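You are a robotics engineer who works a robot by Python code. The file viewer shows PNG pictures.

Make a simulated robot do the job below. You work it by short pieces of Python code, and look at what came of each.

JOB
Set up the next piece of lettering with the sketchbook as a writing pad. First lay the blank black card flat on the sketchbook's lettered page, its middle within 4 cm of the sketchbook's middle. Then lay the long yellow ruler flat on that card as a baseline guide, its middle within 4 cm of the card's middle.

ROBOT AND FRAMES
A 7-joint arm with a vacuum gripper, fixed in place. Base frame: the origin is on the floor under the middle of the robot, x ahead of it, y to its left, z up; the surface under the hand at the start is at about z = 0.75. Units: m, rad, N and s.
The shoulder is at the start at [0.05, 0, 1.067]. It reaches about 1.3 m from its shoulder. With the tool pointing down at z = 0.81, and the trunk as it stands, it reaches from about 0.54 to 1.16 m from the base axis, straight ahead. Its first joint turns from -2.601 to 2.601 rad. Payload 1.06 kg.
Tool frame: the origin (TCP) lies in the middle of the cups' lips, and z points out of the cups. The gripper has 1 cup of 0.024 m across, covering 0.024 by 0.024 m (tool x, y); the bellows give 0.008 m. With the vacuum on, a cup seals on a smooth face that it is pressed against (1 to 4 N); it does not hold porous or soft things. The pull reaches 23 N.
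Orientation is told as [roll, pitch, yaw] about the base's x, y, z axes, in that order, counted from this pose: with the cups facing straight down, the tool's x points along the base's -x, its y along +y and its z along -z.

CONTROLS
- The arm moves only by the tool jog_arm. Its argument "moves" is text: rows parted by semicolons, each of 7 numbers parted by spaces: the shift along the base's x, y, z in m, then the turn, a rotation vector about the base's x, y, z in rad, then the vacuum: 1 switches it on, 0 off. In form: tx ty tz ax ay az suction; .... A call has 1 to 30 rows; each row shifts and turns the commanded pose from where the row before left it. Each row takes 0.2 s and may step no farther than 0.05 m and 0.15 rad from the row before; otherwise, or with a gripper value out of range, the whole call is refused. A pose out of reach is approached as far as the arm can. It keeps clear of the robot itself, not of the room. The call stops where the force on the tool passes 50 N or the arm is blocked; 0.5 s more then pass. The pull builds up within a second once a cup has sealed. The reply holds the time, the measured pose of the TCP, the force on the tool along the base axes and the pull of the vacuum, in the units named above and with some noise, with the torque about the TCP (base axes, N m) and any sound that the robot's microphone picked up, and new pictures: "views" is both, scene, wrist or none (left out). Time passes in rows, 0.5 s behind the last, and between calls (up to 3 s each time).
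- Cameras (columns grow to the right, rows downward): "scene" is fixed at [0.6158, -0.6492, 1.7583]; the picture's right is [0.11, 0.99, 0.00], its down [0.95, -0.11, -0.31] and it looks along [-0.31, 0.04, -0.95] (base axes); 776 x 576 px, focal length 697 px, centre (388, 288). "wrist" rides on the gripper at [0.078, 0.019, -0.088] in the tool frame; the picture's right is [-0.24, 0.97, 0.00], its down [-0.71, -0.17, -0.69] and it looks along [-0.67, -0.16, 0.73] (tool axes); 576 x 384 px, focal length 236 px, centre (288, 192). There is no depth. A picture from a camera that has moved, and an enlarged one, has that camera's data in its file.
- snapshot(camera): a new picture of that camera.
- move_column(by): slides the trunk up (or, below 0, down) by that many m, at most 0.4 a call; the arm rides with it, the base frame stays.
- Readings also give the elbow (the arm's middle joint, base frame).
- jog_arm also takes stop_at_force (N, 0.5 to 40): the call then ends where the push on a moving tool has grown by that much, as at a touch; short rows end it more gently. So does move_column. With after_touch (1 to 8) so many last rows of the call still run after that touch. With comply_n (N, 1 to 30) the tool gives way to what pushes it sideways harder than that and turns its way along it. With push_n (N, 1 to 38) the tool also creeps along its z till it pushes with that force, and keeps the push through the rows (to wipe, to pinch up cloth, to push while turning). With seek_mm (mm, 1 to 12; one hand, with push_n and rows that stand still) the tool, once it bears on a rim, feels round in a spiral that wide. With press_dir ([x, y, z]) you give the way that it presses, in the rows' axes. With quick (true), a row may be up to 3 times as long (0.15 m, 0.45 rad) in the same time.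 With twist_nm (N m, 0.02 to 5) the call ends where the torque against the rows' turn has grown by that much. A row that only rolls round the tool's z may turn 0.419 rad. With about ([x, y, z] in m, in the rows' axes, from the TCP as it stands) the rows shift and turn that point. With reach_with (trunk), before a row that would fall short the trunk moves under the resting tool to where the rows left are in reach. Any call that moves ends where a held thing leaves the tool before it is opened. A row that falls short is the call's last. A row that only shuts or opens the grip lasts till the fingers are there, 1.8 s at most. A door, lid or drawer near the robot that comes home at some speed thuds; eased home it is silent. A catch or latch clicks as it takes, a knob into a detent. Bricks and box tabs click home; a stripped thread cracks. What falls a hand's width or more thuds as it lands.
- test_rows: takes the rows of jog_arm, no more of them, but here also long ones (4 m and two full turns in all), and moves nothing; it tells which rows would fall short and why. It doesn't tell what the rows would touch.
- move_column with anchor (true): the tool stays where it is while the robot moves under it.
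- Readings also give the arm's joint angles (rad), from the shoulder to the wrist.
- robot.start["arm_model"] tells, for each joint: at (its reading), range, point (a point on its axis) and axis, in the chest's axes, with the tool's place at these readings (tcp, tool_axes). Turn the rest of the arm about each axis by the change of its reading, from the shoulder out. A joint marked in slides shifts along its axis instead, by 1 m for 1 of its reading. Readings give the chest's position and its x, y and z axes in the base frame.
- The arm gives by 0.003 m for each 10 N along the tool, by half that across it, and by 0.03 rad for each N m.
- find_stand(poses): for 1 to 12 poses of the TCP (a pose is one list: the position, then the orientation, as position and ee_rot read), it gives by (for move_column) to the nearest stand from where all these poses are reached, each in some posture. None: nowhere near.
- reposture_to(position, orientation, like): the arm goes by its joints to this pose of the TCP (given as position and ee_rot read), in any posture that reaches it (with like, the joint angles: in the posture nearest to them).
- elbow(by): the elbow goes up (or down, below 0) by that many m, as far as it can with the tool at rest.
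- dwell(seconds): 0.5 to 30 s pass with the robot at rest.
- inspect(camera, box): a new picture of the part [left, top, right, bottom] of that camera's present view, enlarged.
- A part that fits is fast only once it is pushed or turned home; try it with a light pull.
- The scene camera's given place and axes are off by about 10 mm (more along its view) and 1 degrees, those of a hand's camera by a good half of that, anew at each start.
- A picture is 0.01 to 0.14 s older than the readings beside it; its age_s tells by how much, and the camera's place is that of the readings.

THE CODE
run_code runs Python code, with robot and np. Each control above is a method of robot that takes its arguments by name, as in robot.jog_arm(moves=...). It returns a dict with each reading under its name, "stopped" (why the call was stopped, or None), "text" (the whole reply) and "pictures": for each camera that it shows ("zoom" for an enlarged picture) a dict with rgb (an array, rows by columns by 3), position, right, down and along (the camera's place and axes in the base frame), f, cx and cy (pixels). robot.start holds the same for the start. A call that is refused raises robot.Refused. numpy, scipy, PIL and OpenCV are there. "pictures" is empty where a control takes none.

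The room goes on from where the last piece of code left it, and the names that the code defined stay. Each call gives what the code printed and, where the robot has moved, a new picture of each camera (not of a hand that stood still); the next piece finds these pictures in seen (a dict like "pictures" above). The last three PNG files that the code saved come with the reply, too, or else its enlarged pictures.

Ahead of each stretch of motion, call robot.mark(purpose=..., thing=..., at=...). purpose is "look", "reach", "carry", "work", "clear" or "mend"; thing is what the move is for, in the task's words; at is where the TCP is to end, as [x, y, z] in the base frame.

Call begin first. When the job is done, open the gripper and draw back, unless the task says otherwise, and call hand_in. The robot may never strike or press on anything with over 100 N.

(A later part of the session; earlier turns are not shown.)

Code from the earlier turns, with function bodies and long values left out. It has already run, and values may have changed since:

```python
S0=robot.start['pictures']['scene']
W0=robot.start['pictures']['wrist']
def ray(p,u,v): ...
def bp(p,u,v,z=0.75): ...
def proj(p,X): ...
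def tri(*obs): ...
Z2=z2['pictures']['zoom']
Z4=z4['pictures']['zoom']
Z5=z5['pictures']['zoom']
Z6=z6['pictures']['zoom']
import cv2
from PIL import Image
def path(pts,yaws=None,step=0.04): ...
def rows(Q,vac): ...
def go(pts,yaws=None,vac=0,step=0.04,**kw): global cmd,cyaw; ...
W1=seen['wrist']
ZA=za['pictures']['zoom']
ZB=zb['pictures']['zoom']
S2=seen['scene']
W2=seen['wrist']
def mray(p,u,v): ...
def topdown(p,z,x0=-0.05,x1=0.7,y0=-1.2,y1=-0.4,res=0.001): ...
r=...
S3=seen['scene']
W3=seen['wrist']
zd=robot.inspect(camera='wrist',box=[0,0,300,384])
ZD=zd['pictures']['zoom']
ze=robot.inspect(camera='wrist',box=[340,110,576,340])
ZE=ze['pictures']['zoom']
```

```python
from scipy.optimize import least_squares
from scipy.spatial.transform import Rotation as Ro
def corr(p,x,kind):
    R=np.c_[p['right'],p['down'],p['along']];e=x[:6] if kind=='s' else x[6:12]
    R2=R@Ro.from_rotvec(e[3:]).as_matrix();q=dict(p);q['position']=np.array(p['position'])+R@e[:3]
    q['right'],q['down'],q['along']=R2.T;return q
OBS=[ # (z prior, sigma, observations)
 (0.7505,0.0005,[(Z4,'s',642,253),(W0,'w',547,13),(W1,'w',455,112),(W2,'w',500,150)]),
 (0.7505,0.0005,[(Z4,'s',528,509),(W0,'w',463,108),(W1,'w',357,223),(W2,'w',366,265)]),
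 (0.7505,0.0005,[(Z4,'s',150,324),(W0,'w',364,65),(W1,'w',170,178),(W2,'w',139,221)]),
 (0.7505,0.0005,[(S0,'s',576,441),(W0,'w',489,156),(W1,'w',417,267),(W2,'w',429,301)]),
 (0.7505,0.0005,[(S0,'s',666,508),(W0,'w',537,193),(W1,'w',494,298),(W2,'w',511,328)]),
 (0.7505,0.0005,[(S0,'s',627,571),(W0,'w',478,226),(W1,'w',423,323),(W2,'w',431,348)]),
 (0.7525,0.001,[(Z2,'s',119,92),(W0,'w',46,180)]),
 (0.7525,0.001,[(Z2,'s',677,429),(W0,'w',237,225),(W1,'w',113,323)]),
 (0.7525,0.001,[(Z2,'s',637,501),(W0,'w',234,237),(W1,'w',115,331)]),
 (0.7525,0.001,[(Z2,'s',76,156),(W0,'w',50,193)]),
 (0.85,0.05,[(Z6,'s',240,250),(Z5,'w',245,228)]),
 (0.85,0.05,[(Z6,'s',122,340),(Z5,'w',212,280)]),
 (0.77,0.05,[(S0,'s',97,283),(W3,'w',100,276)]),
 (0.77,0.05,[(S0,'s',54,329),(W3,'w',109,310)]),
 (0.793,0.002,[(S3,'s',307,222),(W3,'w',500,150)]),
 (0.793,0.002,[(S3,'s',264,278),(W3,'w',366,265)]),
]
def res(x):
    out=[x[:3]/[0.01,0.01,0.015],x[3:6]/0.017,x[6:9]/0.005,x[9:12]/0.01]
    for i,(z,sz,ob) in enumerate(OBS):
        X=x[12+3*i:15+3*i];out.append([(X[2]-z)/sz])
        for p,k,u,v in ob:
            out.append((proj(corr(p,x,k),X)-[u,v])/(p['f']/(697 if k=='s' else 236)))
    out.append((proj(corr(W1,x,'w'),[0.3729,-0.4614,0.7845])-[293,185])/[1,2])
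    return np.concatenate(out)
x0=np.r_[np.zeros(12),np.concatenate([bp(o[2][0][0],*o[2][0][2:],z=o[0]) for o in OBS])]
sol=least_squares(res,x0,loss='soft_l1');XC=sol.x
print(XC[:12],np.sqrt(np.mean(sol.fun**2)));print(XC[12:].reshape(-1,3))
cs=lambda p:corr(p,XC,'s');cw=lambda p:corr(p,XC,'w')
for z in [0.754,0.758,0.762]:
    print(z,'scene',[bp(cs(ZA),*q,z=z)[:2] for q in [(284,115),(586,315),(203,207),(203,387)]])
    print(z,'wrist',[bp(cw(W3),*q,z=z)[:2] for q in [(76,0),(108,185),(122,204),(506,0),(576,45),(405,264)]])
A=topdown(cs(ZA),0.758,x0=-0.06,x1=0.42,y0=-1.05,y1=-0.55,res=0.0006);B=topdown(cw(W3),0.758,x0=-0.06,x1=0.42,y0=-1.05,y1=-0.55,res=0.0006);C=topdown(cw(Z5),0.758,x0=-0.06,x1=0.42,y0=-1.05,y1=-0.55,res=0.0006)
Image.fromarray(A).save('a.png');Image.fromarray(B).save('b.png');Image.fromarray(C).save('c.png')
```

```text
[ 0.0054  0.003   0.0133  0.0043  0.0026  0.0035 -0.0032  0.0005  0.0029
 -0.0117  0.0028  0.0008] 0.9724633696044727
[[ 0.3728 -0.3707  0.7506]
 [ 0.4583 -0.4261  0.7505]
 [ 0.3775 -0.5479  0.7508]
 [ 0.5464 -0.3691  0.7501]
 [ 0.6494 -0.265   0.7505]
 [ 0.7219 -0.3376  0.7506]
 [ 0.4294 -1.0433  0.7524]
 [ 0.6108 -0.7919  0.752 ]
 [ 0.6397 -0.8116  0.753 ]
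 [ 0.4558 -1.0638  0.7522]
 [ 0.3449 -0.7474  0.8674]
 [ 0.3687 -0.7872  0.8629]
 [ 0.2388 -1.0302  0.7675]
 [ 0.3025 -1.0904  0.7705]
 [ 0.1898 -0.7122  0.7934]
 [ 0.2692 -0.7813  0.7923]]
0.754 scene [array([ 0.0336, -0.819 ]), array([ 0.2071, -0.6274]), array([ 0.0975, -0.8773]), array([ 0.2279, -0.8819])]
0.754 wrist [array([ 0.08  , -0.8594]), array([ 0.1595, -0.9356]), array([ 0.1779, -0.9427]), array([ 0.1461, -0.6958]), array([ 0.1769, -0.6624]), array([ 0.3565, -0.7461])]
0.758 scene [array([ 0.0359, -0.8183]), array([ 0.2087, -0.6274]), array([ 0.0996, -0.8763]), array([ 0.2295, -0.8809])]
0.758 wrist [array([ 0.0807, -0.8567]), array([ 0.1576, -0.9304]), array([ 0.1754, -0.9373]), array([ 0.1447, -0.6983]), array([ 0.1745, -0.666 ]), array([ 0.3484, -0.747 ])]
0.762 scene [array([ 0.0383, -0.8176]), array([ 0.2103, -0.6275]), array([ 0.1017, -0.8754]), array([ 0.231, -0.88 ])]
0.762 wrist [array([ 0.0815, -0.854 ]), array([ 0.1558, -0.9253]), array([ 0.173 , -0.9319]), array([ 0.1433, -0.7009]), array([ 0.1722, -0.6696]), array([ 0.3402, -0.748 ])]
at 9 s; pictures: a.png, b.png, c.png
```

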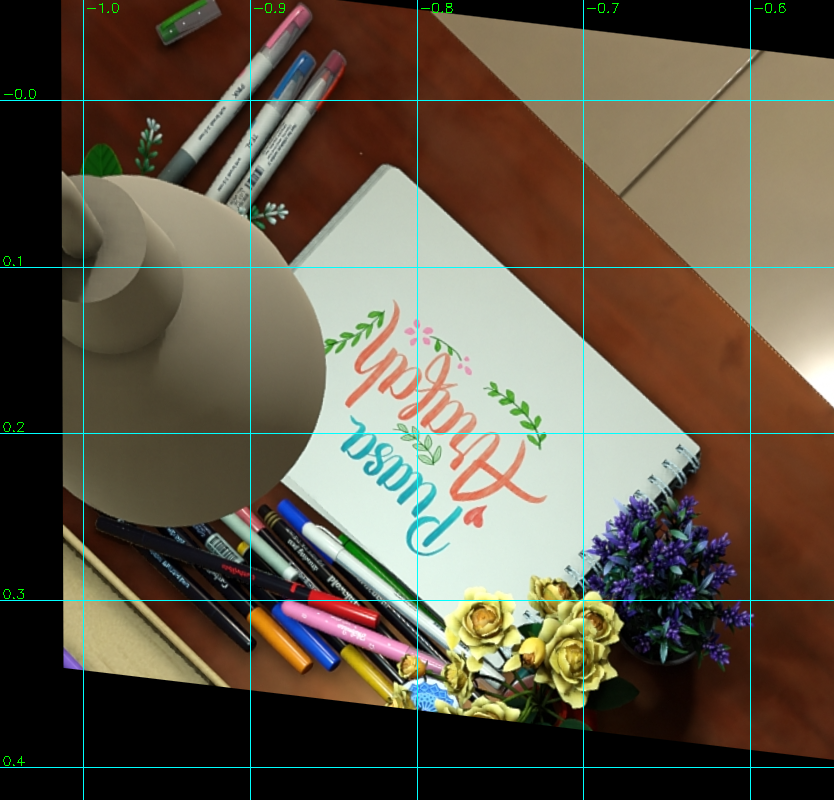

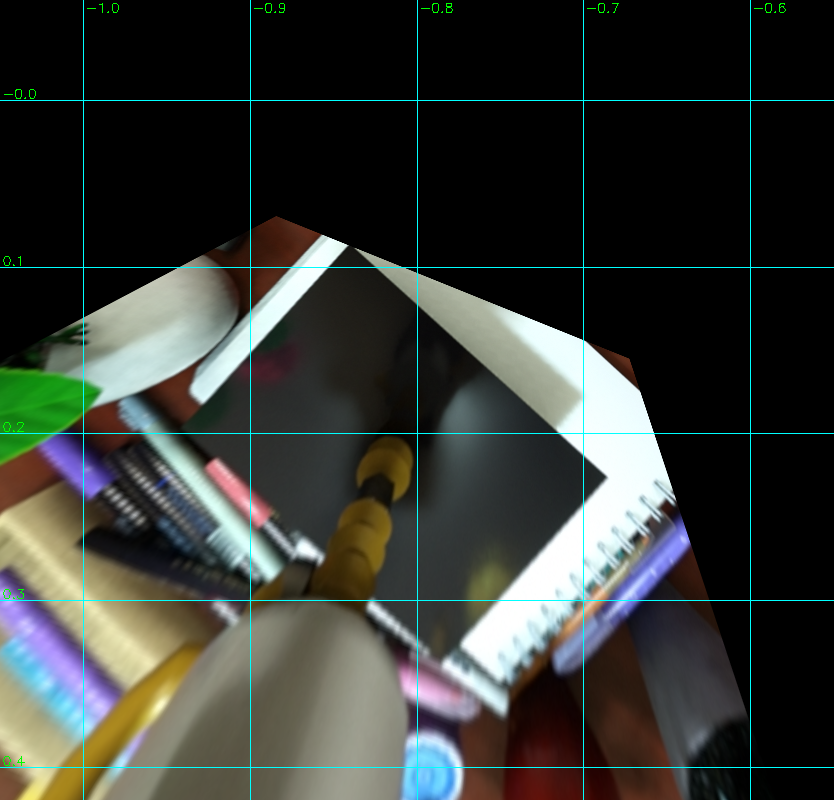

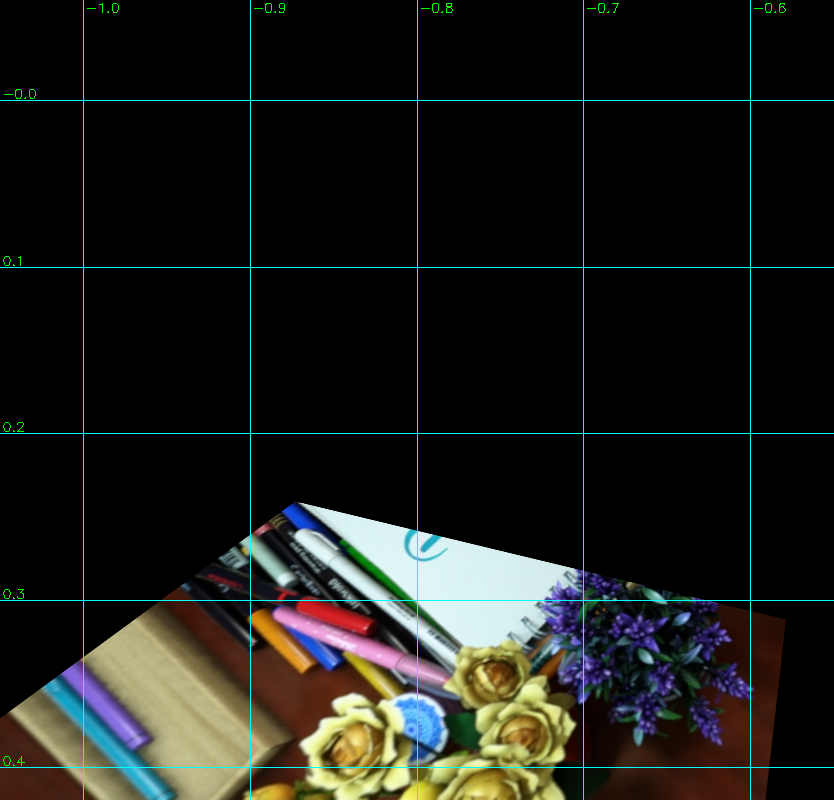

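```python
P=cw(W3);D=np.array([ray(P,*q)[1] for q in [(0,97),(25,101),(50,110),(75,124),(95,143),(104,165),(105,185),(98,205),(85,222)]])
a=np.linalg.lstsq(D,np.ones(len(D)),rcond=None)[0];ca=1/np.linalg.norm(a);a*=ca;sa=np.sqrt(1-ca**2)
print(a,np.degrees(np.arccos(ca)),np.degrees(np.arccos(D@a)))
for zc_ in [0.77,0.775,0.78,0.785,0.79]:
    t=(zc_-P['position'][2])/a[2];c=P['position']+a*t;print(c,t*sa,np.linalg.norm(c[:2]-[0.176,-0.803])-t*sa,np.linalg.norm(c[:2]-[0.176,-0.789])-t*sa)
print('sprig',[bp(cs(ZA),198,163,z) for z in (0.8,0.83,0.86,0.89)])
print('rose',tri((cs(Z6),360,195),(cw(Z5),312,145),(cw(W3),508,357)))
```

```text
[ 0.1045 -0.8579 -0.5031] 11.790140531656203 [11.6948 11.8226 11.7935 11.8592 11.938  11.6789 11.6636 11.7301 11.9271]
[ 0.1251 -0.9602  0.77  ] 0.04403714799104857 0.12125003687743877 0.13462099701845268
[ 0.124  -0.9517  0.775 ] 0.04200629534971169 0.1155301970147891 0.12880901507632636
[ 0.123  -0.9432  0.78  ] 0.03997544270837481 0.10990188949303747 0.12307235123620053
[ 0.122  -0.9347  0.785 ] 0.037944590067037924 0.10437989245672116 0.11742230241969129
[ 0.1209 -0.9261  0.79  ] 0.035913737425701045 0.09898206413995304 0.11187237419617722
sprig [array([ 0.0893, -0.8685,  0.8   ]), array([ 0.106 , -0.8614,  0.83  ]), array([ 0.1227, -0.8543,  0.86  ]), array([ 0.1394, -0.8471,  0.89  ])]
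rose (array([ 0.3245, -0.7105,  0.8434]), [0.0014, 0.0006, 0.0014])
at 9 s; pictures: none, as the robot has not moved
```

```python
cmd=np.array(r['position'],float)
robot.mark(purpose='carry',thing='blank black card',at=[0.174,-0.790,0.759])
r=go([[0.174,-0.790,0.772]],yaws=[-0.775],vac=1,step=0.03)
if not r['stopped']:
    r=robot.jog_arm(moves='0 0 -0.004 0 0 0 1; 0 0 -0.003 0 0 0 1;'+';'.join(['0 0 -0.002 0 0 0 1']*9),stop_at_force=2.5)
    print(r['text'])
```

```text
t: 10.6
position: [0.1738, -0.7919, 0.7738]
ee_rot: [0.0, 0.001, -0.773]
wrist_force: [0.3, 0.1, -0.1]
ft_torque: [0.03, -0.01, -0.01]
pull: 16.0
joint angles: [1.415, 1.445, 0.171, 0.155, 0.0, -1.447, -0.642]
elbow: [0.1585, -0.6931, 0.9808]
joints allow a turn about the tool's z of: [3.665, -2.269]
trunk travel left (down, up): [-0.562, 0.148]
chest position: [0.0001, -0.0009, 1.0676]
chest axes: [[1.0, 0.0, 0.0], [0.0, 1.0, 0.0002], [0.0, -0.0002, 1.0]]
t: 12.1
position: [0.1727, -0.7909, 0.7663]
ee_rot: [0.025, 0.0, -0.773]
wrist_force: [-1.3, -1.3, 5.4]
ft_torque: [0.63, -0.58, -0.03]
pull: 16.4
joint angles: [1.422, 1.438, 0.173, 0.157, 0.021, -1.454, -0.651]
elbow: [0.1552, -0.6969, 0.9747]
joints allow a turn about the tool's z of: [3.665, -2.269]
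trunk travel left (down, up): [-0.562, 0.148]
chest position: [-0.0001, -0.0006, 1.0676]
chest axes: [[1.0, -0.0002, 0.0002], [0.0002, 1.0, -0.0001], [-0.0002, 0.0001, 1.0]]
stopped in row 5: the force on the tool changed by as much as was asked; the commanded pose now lies on the row's line, as far along as the tool got
at 12 s; pictures: scene, wrist
```

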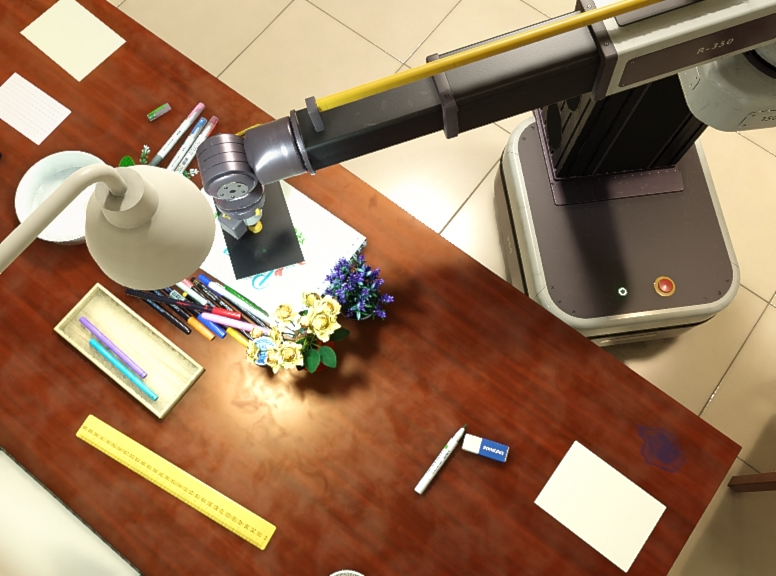

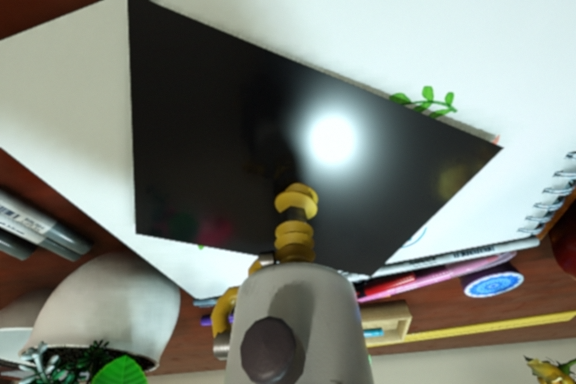

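```python
S4=seen['scene'];W4=seen['wrist']
r=robot.dwell(seconds=0.5);print(r['text'])
zf=robot.inspect(camera='scene',box=[190,160,350,300]);ZF=zf['pictures']['zoom']
w=robot.snapshot(camera='wrist');W5=w['pictures']['wrist']
Image.fromarray(ZF['rgb']).save('a.png');Image.fromarray(W5['rgb']).resize((1152,768),Image.LANCZOS).save('b.png')
```

```text
t: 12.6
position: [0.1727, -0.7908, 0.7661]
ee_rot: [0.025, 0.0, -0.773]
wrist_force: [-1.8, -2.7, 5.9]
mean force: [-1.03, -2.91, 6.41]
ft_torque: [0.58, -0.56, -0.02]
pull: 15.9
joint angles: [1.422, 1.436, 0.173, 0.157, 0.021, -1.452, -0.651]
elbow: [0.1516, -0.6967, 0.9716]
trunk travel left (down, up): [-0.562, 0.148]
chest position: [-0.0001, -0.0007, 1.0676]
chest axes: [[1.0, 0.0, 0.0002], [0.0, 1.0, 0.0], [-0.0002, 0.0, 1.0]]
at 13 s; pictures: scene, wrist, a.png, b.png
```

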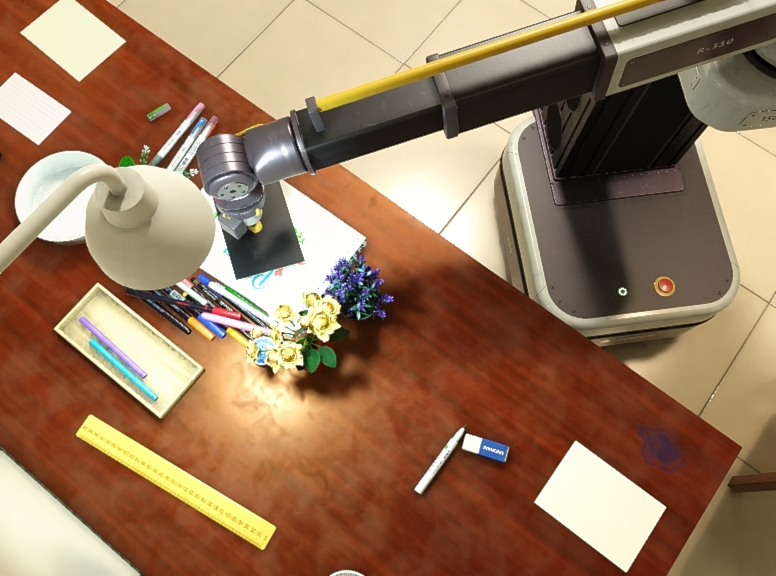

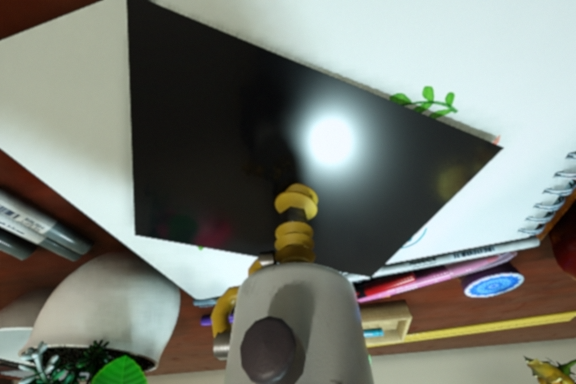

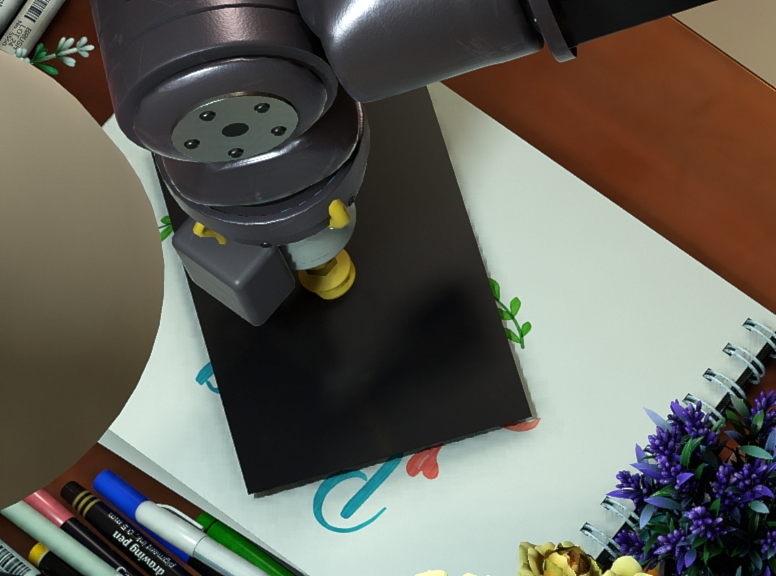

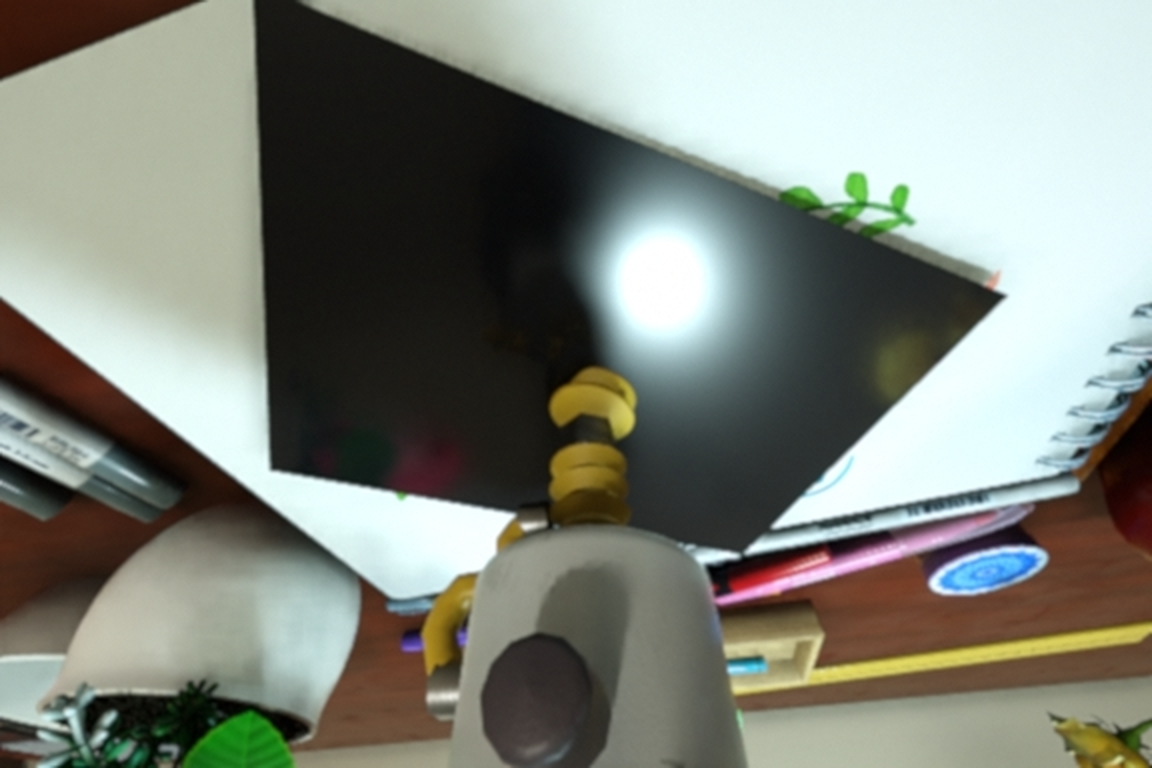

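```python
P=cw(W5)
print('corner',tri((P,503,148),(cs(ZF),533,418)),tri((P,372,277),(cs(ZF),247,494)))
print('leaf',tri((P,428,93),(cs(ZF),515,306)),tri((P,450,98),(cs(ZF),526,329)))
print('spiral',tri((P,524,230),(cs(ZF),585,527)))
L,Wd=0.074,0.0525
def cres(x):
    R=Ro.from_euler('xyz',x[3:]).as_matrix();C=[x[:3]+R@np.array([a*L,b*Wd,0]) for a,b in [(1,1),(1,-1),(-1,-1),(-1,1)]]
    q=[proj(P,c) for c in C]
    def ld(a,b,p):
        d=(b-a)/np.linalg.norm(b-a);return d[0]*(p[1]-a[1])-d[1]*(p[0]-a[0])
    return np.r_[q[0]-[503,148],q[1]-[372,277],q[2]-[136,234],ld(q[2],q[3],[127,0]),ld(q[0],q[3],[149,0])]
s=least_squares(cres,[0.175,-0.79,0.766,0,0,0.2]);print(s.x,s.fun)
for z in [0.758,0.762,0.766]:
    print(z,[bp(P,*q,z=z)[:2] for q in [(0,40),(104,0),(0,149),(194,298)]])
```

```text
corner (array([ 0.2407, -0.7233,  0.7647]), [0.0011, 0.0011]) (array([ 0.2608, -0.8262,  0.7756]), [0.0014, 0.0014])
leaf (array([ 0.1938, -0.7263,  0.7594]), [0.0007, 0.0007]) (array([ 0.2034, -0.7229,  0.7592]), [0.0006, 0.0006])
spiral (array([ 0.2872, -0.7256,  0.7782]), [0.0194, 0.0194])
[ 0.1753 -0.7904  0.7713 -0.0884 -0.0113  0.204 ] [ 0.6583 -0.5645 -0.8716 -0.1025 -0.668  -0.0131 -0.463   0.4677]
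0.758 [array([ 0.0555, -0.7924]), array([ 0.0836, -0.7625]), array([ 0.0487, -0.8468]), array([ 0.1732, -0.9648])]
0.762 [array([ 0.0584, -0.7897]), array([ 0.0854, -0.761 ]), array([ 0.0519, -0.8417]), array([ 0.1712, -0.9547])]
0.766 [array([ 0.0614, -0.7869]), array([ 0.0871, -0.7595]), array([ 0.0551, -0.8367]), array([ 0.1692, -0.9447])]
at 13 s; pictures: none, as the robot has not moved
```

```python
robot.mark(purpose='mend',thing='blank black card',at=[0.174,-0.790,0.769])
r=robot.jog_arm(moves='0 0 0.002 0 0 0 1; 0 0 0.002 0 0 0 1');print(r['text'])
```

```text
t: 13.3
position: [0.1721, -0.7912, 0.7693]
ee_rot: [0.021, 0.0, -0.774]
wrist_force: [-2.7, -3.2, 5.9]
ft_torque: [0.52, -0.5, 0.05]
pull: 16.2
joint angles: [1.421, 1.442, 0.173, 0.157, 0.017, -1.454, -0.649]
elbow: [0.1553, -0.6961, 0.9757]
joints allow a turn about the tool's z of: [3.491, -2.269]
trunk travel left (down, up): [-0.562, 0.148]
chest position: [-0.0002, -0.0006, 1.0676]
chest axes: [[1.0, -0.0002, 0.0003], [0.0002, 1.0, -0.0001], [-0.0003, 0.0001, 1.0]]
at 13 s; pictures: scene, wrist
```

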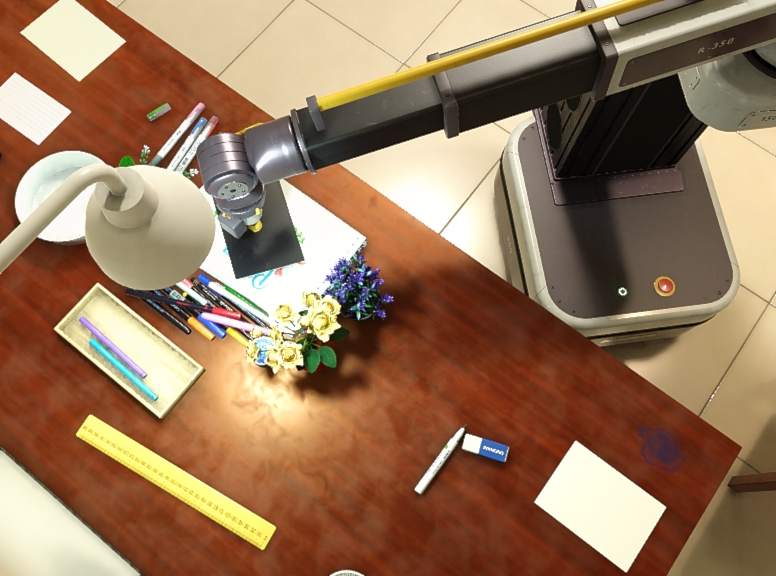

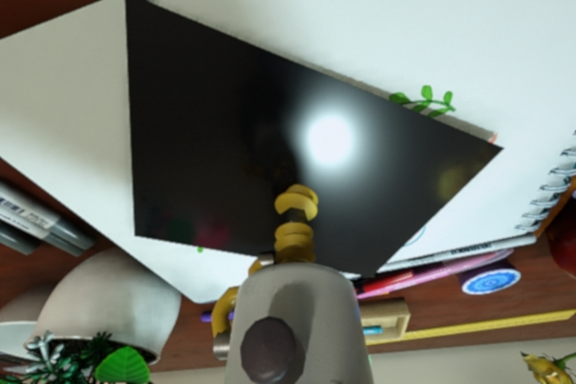

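```python
robot.mark(purpose='mend',thing='blank black card',at=[0.174,-0.790,0.779])
r=robot.jog_arm(moves='0 0 0.003 0 0 0 1; 0 0 0.004 0 0 0 1; 0 0 0.004 0 0 0 1');print(r['text'])
zf=robot.inspect(camera='scene',box=[190,160,350,300])
```

```text
t: 14.2
position: [0.1739, -0.7904, 0.7811]
ee_rot: [0.016, 0.001, -0.772]
wrist_force: [1.1, 2.6, 3.7]
ft_torque: [0.35, -0.35, 0.0]
pull: 16.5
joint angles: [1.419, 1.456, 0.171, 0.155, 0.014, -1.464, -0.649]
elbow: [0.1572, -0.6923, 0.9859]
joints allow a turn about the tool's z of: [3.665, -2.269]
trunk travel left (down, up): [-0.562, 0.148]
chest position: [0.0001, -0.0004, 1.0676]
chest axes: [[1.0, 0.0006, 0.0001], [-0.0006, 1.0, -0.0003], [-0.0001, 0.0003, 1.0]]
at 14 s; pictures: scene, wrist, 033_zoom.png
```

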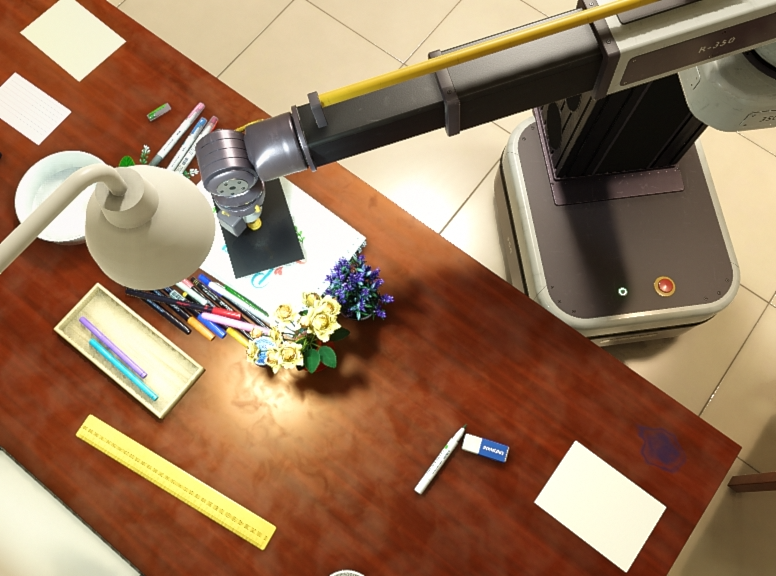

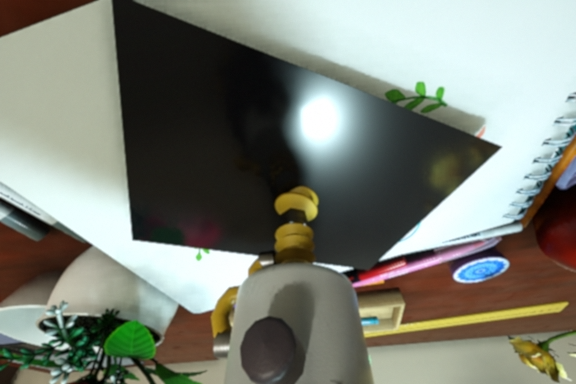

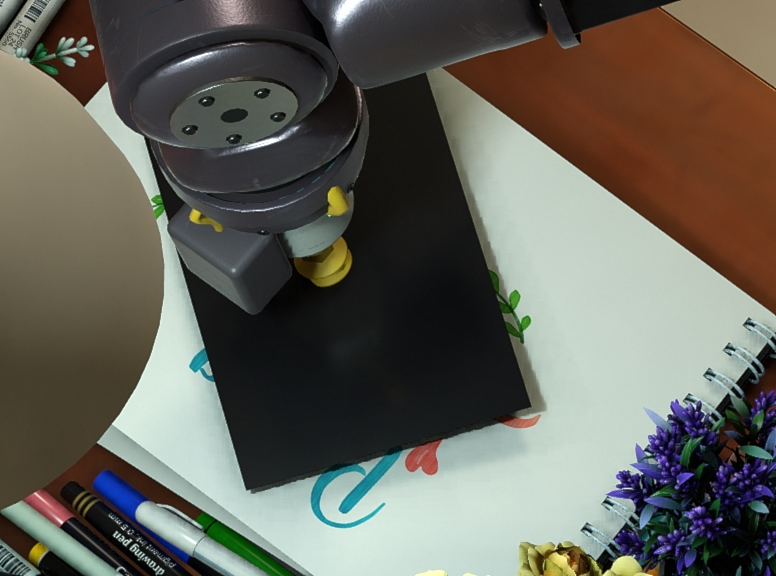

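```python
robot.mark(purpose='mend',thing='blank black card',at=[0.174,-0.790,0.766])
r=robot.jog_arm(moves='0 0 -0.005 0 0 0 1; 0 0 -0.005 0 0 0 1; 0 0 -0.004 0 0 0 1',stop_at_force=8);print(r['text'])
robot.mark(purpose='clear',thing='blank black card',at=[0.174,-0.790,0.766])
r=robot.jog_arm(moves='0 0 0 0 0 0 0; 0 0 0 0 0 0 0');print(r['text'])
zf=robot.inspect(camera='scene',box=[190,160,350,300])
```

```text
t: 15.2
position: [0.1732, -0.7898, 0.7686]
ee_rot: [0.027, 0.0, -0.772]
wrist_force: [-3.2, -1.2, 7.0]
ft_torque: [0.57, -0.57, 0.02]
pull: 16.2
joint angles: [1.421, 1.44, 0.173, 0.157, 0.021, -1.456, -0.653]
elbow: [0.1573, -0.6954, 0.975]
joints allow a turn about the tool's z of: [3.491, -2.269]
trunk travel left (down, up): [-0.562, 0.148]
chest position: [-0.0003, -0.0006, 1.0676]
chest axes: [[1.0, -0.0008, 0.0004], [0.0008, 1.0, -0.0002], [-0.0004, 0.0002, 1.0]]
t: 15.9
position: [0.1731, -0.791, 0.768]
ee_rot: [0.022, 0.0, -0.771]
wrist_force: [-3.4, -1.6, 5.3]
mean force: [-3.03, -1.66, 6.41]
ft_torque: [0.49, -0.53, 0.05]
pull: 0.1
joint angles: [1.419, 1.44, 0.173, 0.157, 0.017, -1.454, -0.651]
elbow: [0.1558, -0.6938, 0.9747]
joints allow a turn about the tool's z of: [3.491, -2.269]
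trunk travel left (down, up): [-0.562, 0.148]
chest position: [-0.0003, -0.0006, 1.0676]
chest axes: [[1.0, -0.0003, 0.0004], [0.0003, 1.0, -0.0001], [-0.0004, 0.0001, 1.0]]
at 16 s; pictures: scene, wrist, 037_zoom.png
```

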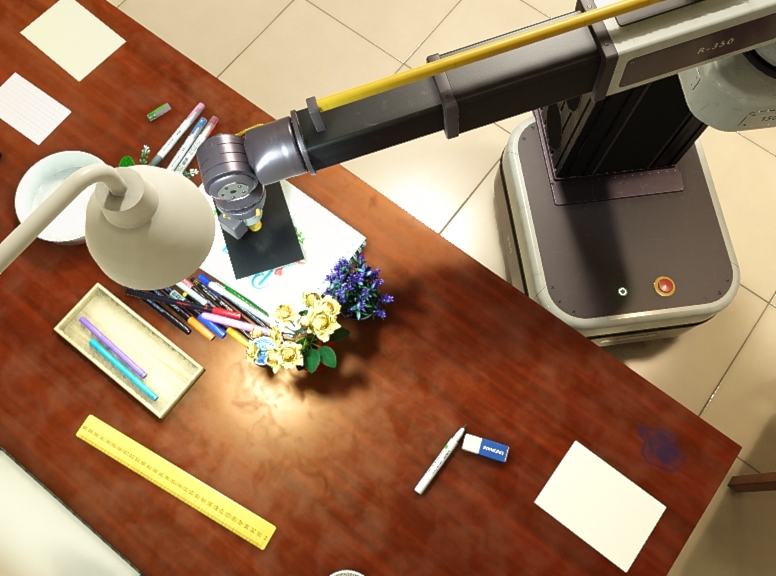

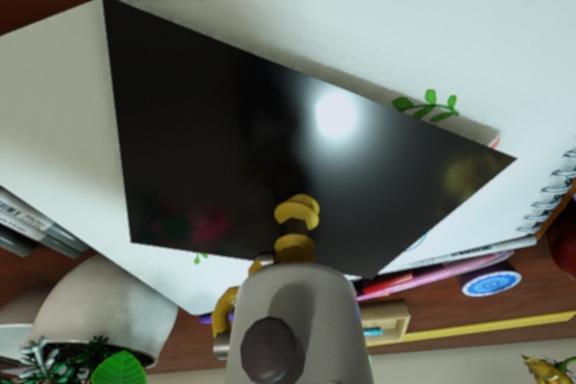

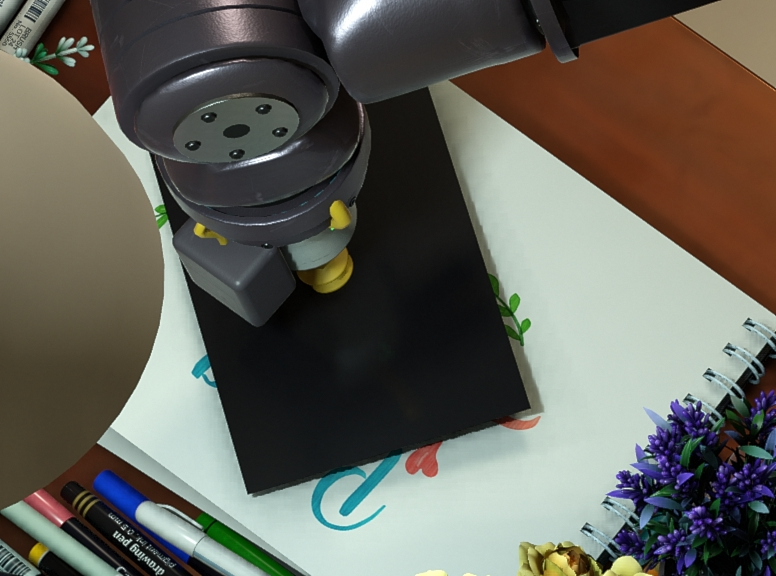

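```python
W6=seen['wrist'];S6=seen['scene']
a=robot.inspect(camera='wrist',box=[245,170,345,270]);Image.fromarray(a['pictures']['zoom']['rgb']).resize((1152,768),Image.LANCZOS).save('a.png')
b=robot.inspect(camera='scene',box=[215,195,300,260]);im=b['pictures']['zoom']['rgb'];Image.fromarray(im).save('b.png')
w=robot.snapshot(camera='wrist');W6=w['pictures']['wrist'];print(w['text']);Image.fromarray(W6['rgb']).resize((1152,768),Image.LANCZOS).save('c.png')
```

```text
taken
at 16 s; pictures: a.png, b.png, c.png
```

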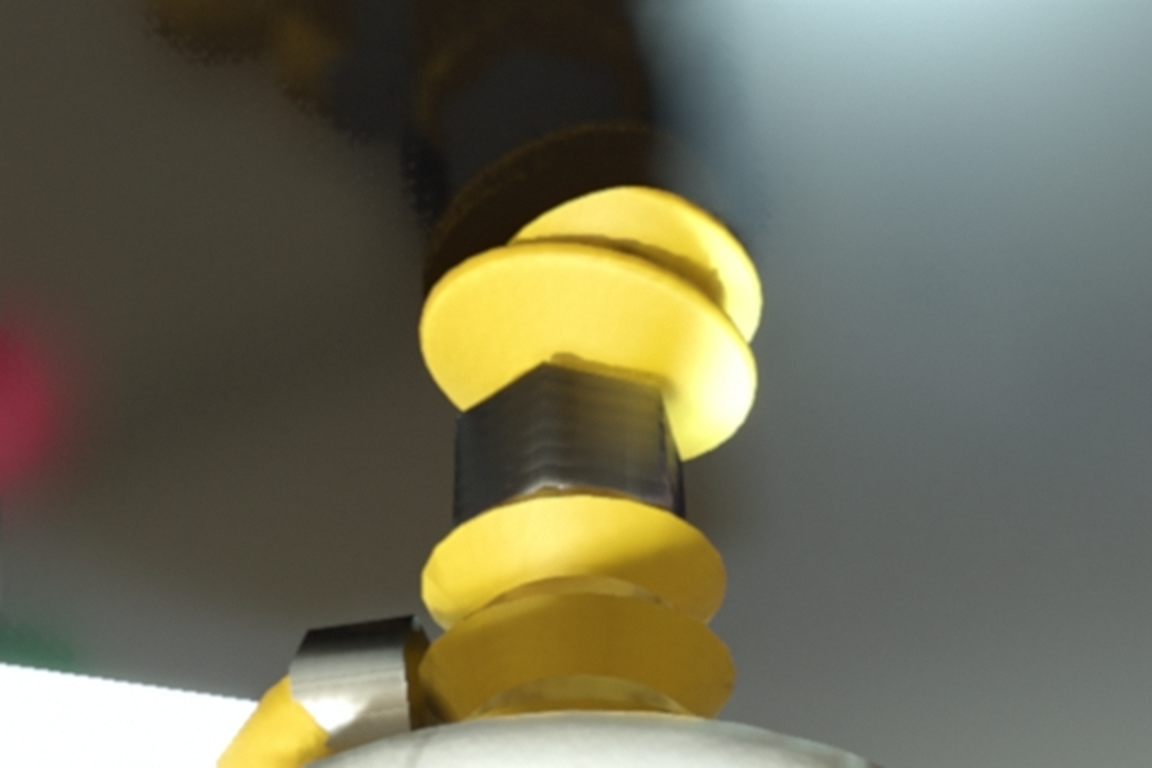

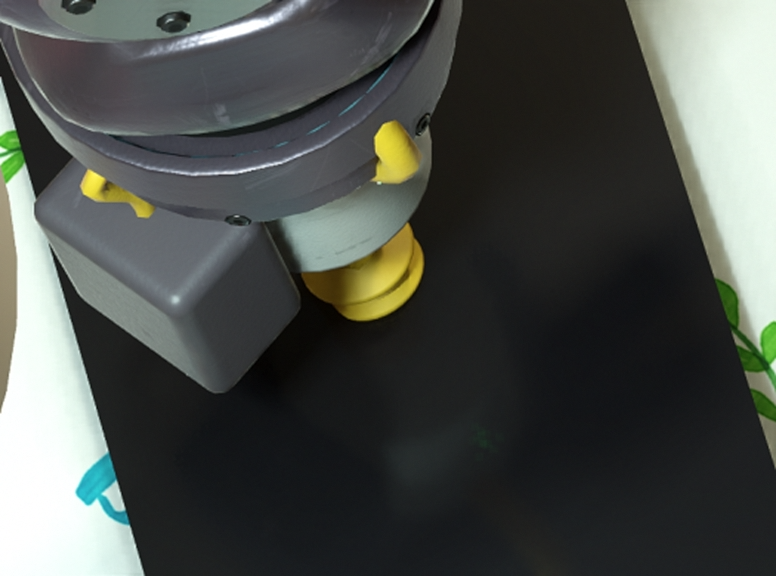

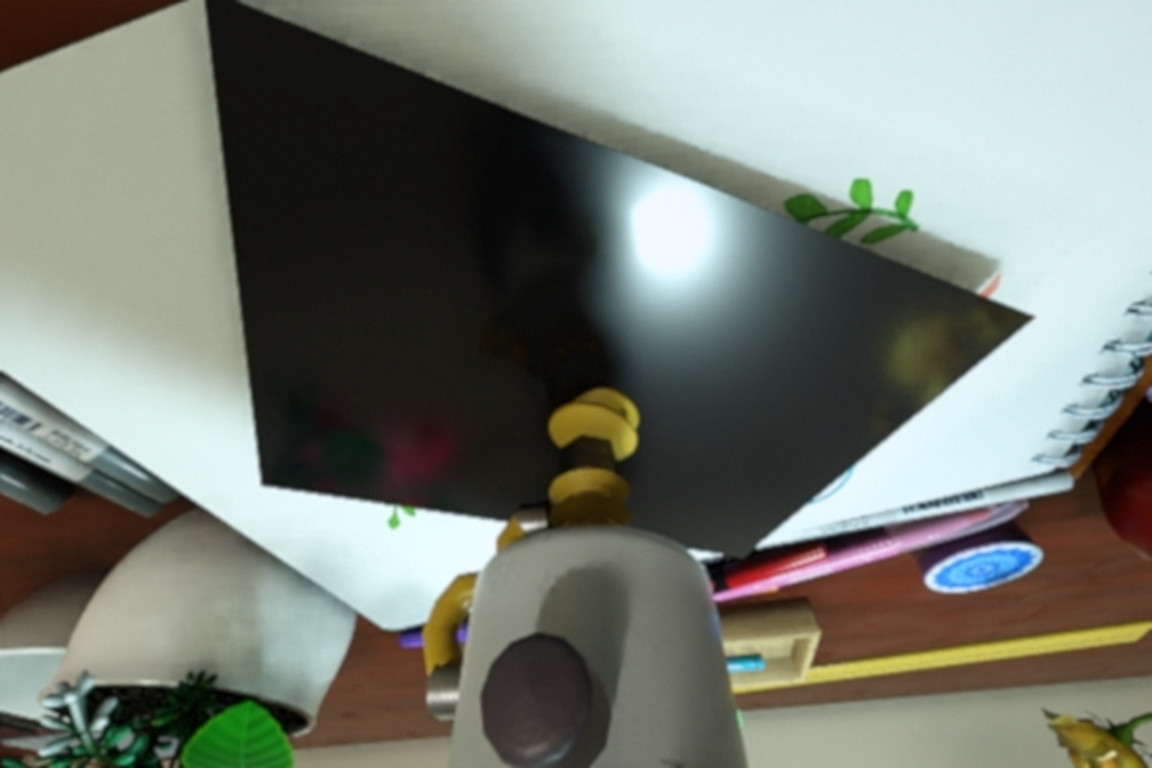

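```python
U=np.array([0.669,0.743,0]);V=np.array([0.743,-0.669,0]);BC=np.array([0.190,-0.783,0.760]);EZ=np.array([0,0,1.])
def ld(a,b,p):
    d=(b-a)/np.linalg.norm(b-a);return d[0]*(p[1]-a[1])-d[1]*(p[0]-a[0])
def cardpose(W,c0,c1,c2,e1,e2):
    P=cw(W)
    def f(x):
        R=Ro.from_euler('xyz',x[3:]).as_matrix();C=[x[:3]+R@np.array([a*L,b*Wd,0]) for a,b in [(1,1),(1,-1),(-1,-1),(-1,1)]]
        q=[proj(P,c) for c in C];f.C=np.array(C)
        return np.r_[q[0]-c0,q[1]-c1,q[2]-c2,ld(q[2],q[3],e1),ld(q[0],q[3],e2)]
    s=least_squares(f,[0.175,-0.79,0.775,0,0,0.2]);f(s.x);print(s.x,np.abs(s.fun).max());print(f.C)
cardpose(W6,[516.5,158.5],[372,279],[131,242],[103,0],[119,0])
for W,qs in [(W3,[(83,0),(114,185)]),(W5,[(0,149),(194,298)]),(W6,[(0,185),(192,315)])]:
    for q in qs:
        print(q,[(z,round(float((bp(cw(W),*q,z=z)-BC)@U),4),round(float((bp(cw(W),*q,z=z)-BC)@V),4)) for z in (0.76,0.77,0.78,0.79,0.80)])
print('sprig',tri((cs(ZF),88,44),(cw(W6),42,338)))
print('leaf tip',tri((cw(W3),80,237),(cw(W5),124,356)), 'pink',ray(cw(W3),30,368))
```

```text
[ 0.1764 -0.7905  0.778  -0.0227  0.0135  0.2036] 0.8195268120865649
[[ 0.2383 -0.7241  0.7758]
 [ 0.2595 -0.8269  0.7782]
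 [ 0.1146 -0.8568  0.7802]
 [ 0.0933 -0.754   0.7778]]
(83, 0) [(0.76, -0.124, -0.0334), (0.77, -0.118, -0.0365), (0.78, -0.112, -0.0396), (0.79, -0.106, -0.0427), (0.8, -0.1, -0.0458)]
(114, 185) [(0.76, -0.1261, 0.0708), (0.77, -0.1199, 0.0589), (0.78, -0.1137, 0.047), (0.79, -0.1075, 0.0351), (0.8, -0.1013, 0.0232)]
(0, 149) [(0.76, -0.139, -0.0628), (0.77, -0.1242, -0.0652), (0.78, -0.1094, -0.0676), (0.79, -0.0947, -0.07), (0.8, -0.0799, -0.0724)]
(194, 298) [(0.76, -0.1432, 0.105), (0.77, -0.128, 0.0845), (0.78, -0.1128, 0.064), (0.79, -0.0976, 0.0436), (0.8, -0.0823, 0.0231)]
(0, 185) [(0.76, -0.1607, -0.0462), (0.77, -0.1435, -0.0503), (0.78, -0.1263, -0.0543), (0.79, -0.1092, -0.0584), (0.8, -0.092, -0.0624)]
(192, 315) [(0.76, -0.1665, 0.1424), (0.77, -0.1487, 0.1181), (0.78, -0.1309, 0.0938), (0.79, -0.1131, 0.0694), (0.8, -0.0953, 0.0451)]
sprig (array([ 0.1027, -0.8636,  0.8237]), [0.0002, 0.0002])
leaf tip (array([ 0.1336, -0.8611,  0.8303]), [0.0041, 0.0041]) pink (array([ 0.1026, -0.7753,  0.8784]), array([ 0.4418, -0.8885, -0.124 ]))
at 16 s; pictures: none, as the robot has not moved
```

```python
def lin(d,rv=(0,0,0),n=4,vac=0,**kw):
    row='%.5f %.5f %.5f %.5f %.5f %.5f %d'%(*(np.array(d)/n),*(np.array(rv)/n),vac)
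    r=robot.jog_arm(moves=';'.join([row]*n),**kw)
    print({k:r.get(k) for k in ['t','position','ee_rot','wrist_force','ft_torque','pull','stopped']}); 
    if 'sound' in r['text']: print(r['text'])
    return r
robot.mark(purpose='mend',thing='sketchbook page caught on the cup',at=[0.173,-0.791,0.786])
r=lin([0,0,0.018],0.2*V,n=5)
zf=robot.inspect(camera='scene',box=[170,130,390,320])
```

```text
{'t': 17.4, 'position': [0.1737, -0.7901, 0.7837], 'ee_rot': [0.197, 0.005, -0.775], 'wrist_force': [2.3, 1.1, -0.2], 'ft_torque': [0.01, 0.01, 0.0], 'pull': 0.1, 'stopped': None}
at 18 s; pictures: scene, wrist, 043_zoom.png
```

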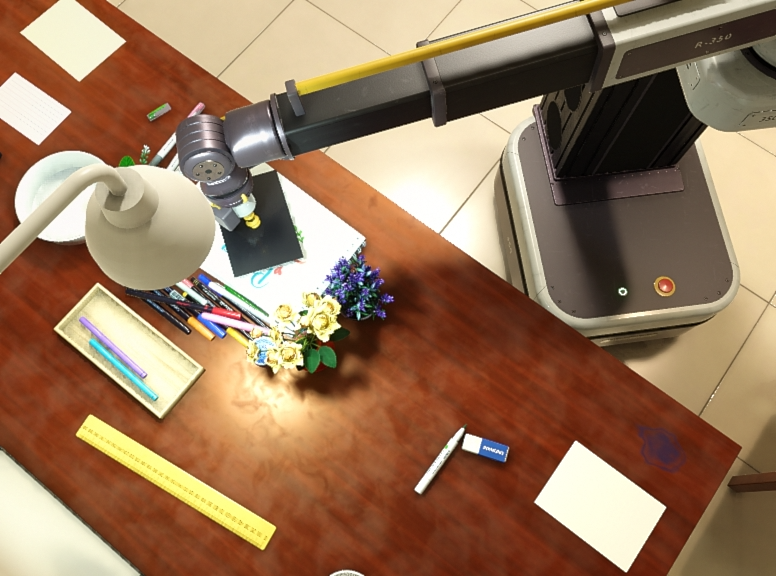

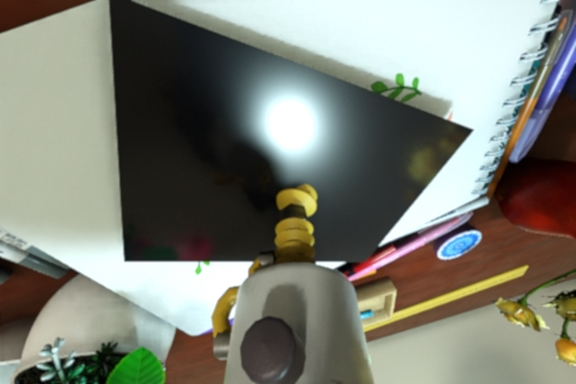

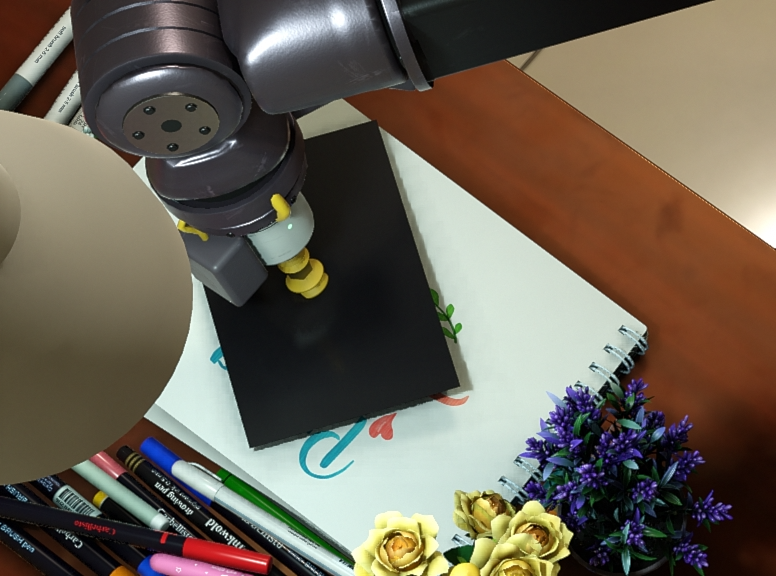

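```python
robot.mark(purpose='mend',thing='sketchbook page caught on the cup',at=[0.152,-0.765,0.787])
r=lin(0.004*U-0.003*V+0.003*EZ,0.13*V,n=3)
r=lin(-0.03*V,0.08*V,n=6,stop_at_force=3)
zf=robot.inspect(camera='scene',box=[170,130,390,320])
```

```text
{'t': 18.5, 'position': [0.1748, -0.785, 0.7865], 'ee_rot': [0.324, 0.016, -0.77], 'wrist_force': [1.2, -1.8, 0.2], 'ft_torque': [0.03, 0.04, -0.05], 'pull': 0.1, 'stopped': None}
{'t': 19.9, 'position': [0.1639, -0.7751, 0.7877], 'ee_rot': [0.374, 0.013, -0.772], 'wrist_force': [-1.6, 0.5, -0.4], 'ft_torque': [-0.02, 0.0, -0.03], 'pull': 0.1, 'stopped': "stopped in row 5: the force on the tool changed by as much as was asked; the commanded pose now lies on the row's line, as far along as the tool got"}
at 20 s; pictures: scene, wrist, 047_zoom.png
```

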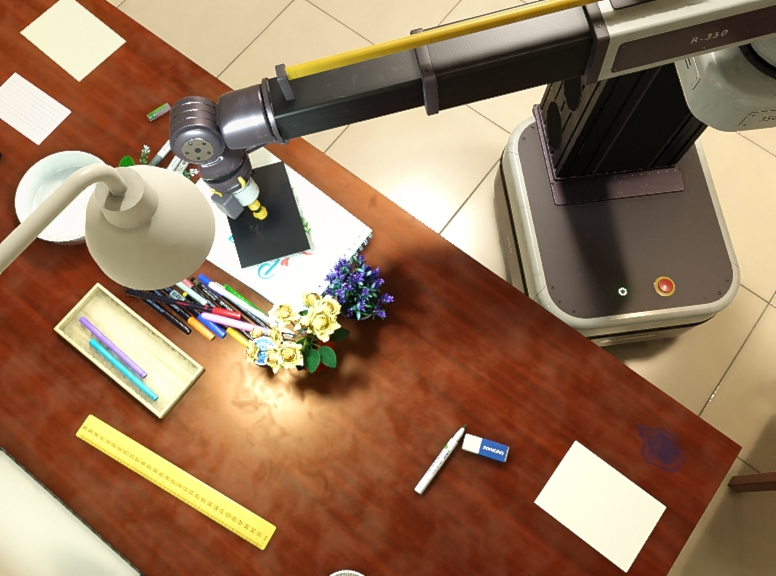

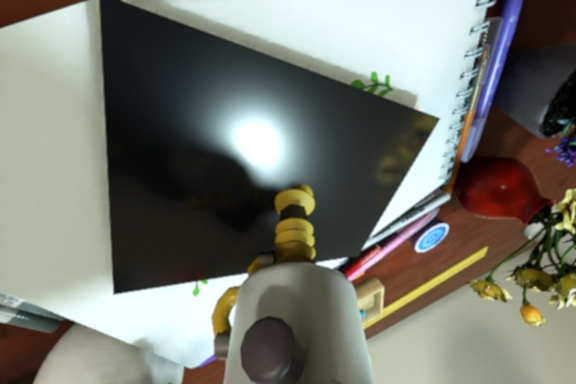

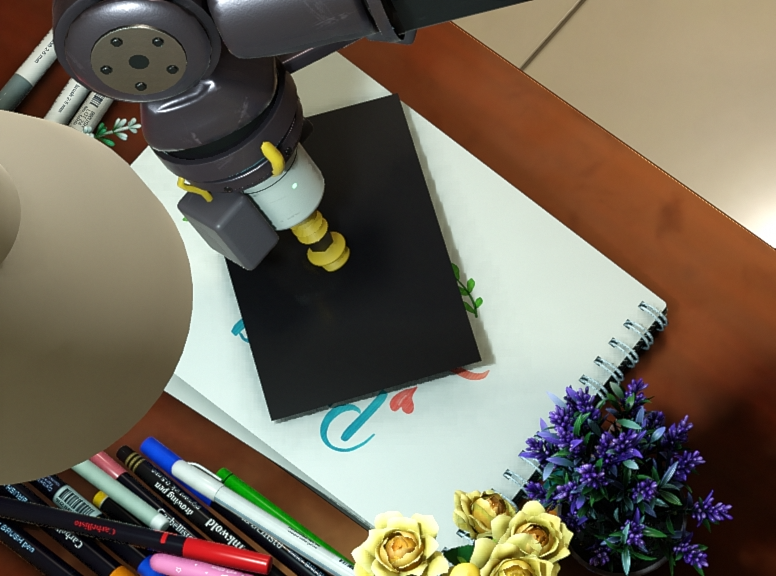

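```python
ZG0=zf['pictures']['zoom']
robot.mark(purpose='mend',thing='sketchbook page caught on the cup',at=[0.158,-0.770,0.792])
r=lin(0.004*EZ,0.18*V,n=4)
ZG1=robot.inspect(camera='scene',box=[170,130,390,320])['pictures']['zoom']
r=lin(-0.008*V,n=3)
ZG2=robot.inspect(camera='scene',box=[170,130,390,320])['pictures']['zoom']
```

```text
{'t': 21.0, 'position': [0.1648, -0.7756, 0.792], 'ee_rot': [0.559, 0.022, -0.767], 'wrist_force': [1.9, 0.2, -0.6], 'ft_torque': [0.0, 0.05, -0.04], 'pull': 0.0, 'stopped': None}
{'t': 22.0, 'position': [0.1579, -0.7707, 0.7919], 'ee_rot': [0.559, 0.022, -0.767], 'wrist_force': [1.5, -0.5, -0.7], 'ft_torque': [-0.02, 0.01, 0.04], 'pull': 0.1, 'stopped': None}
at 22 s; pictures: scene, wrist, 050_zoom.png, 052_zoom.png
```

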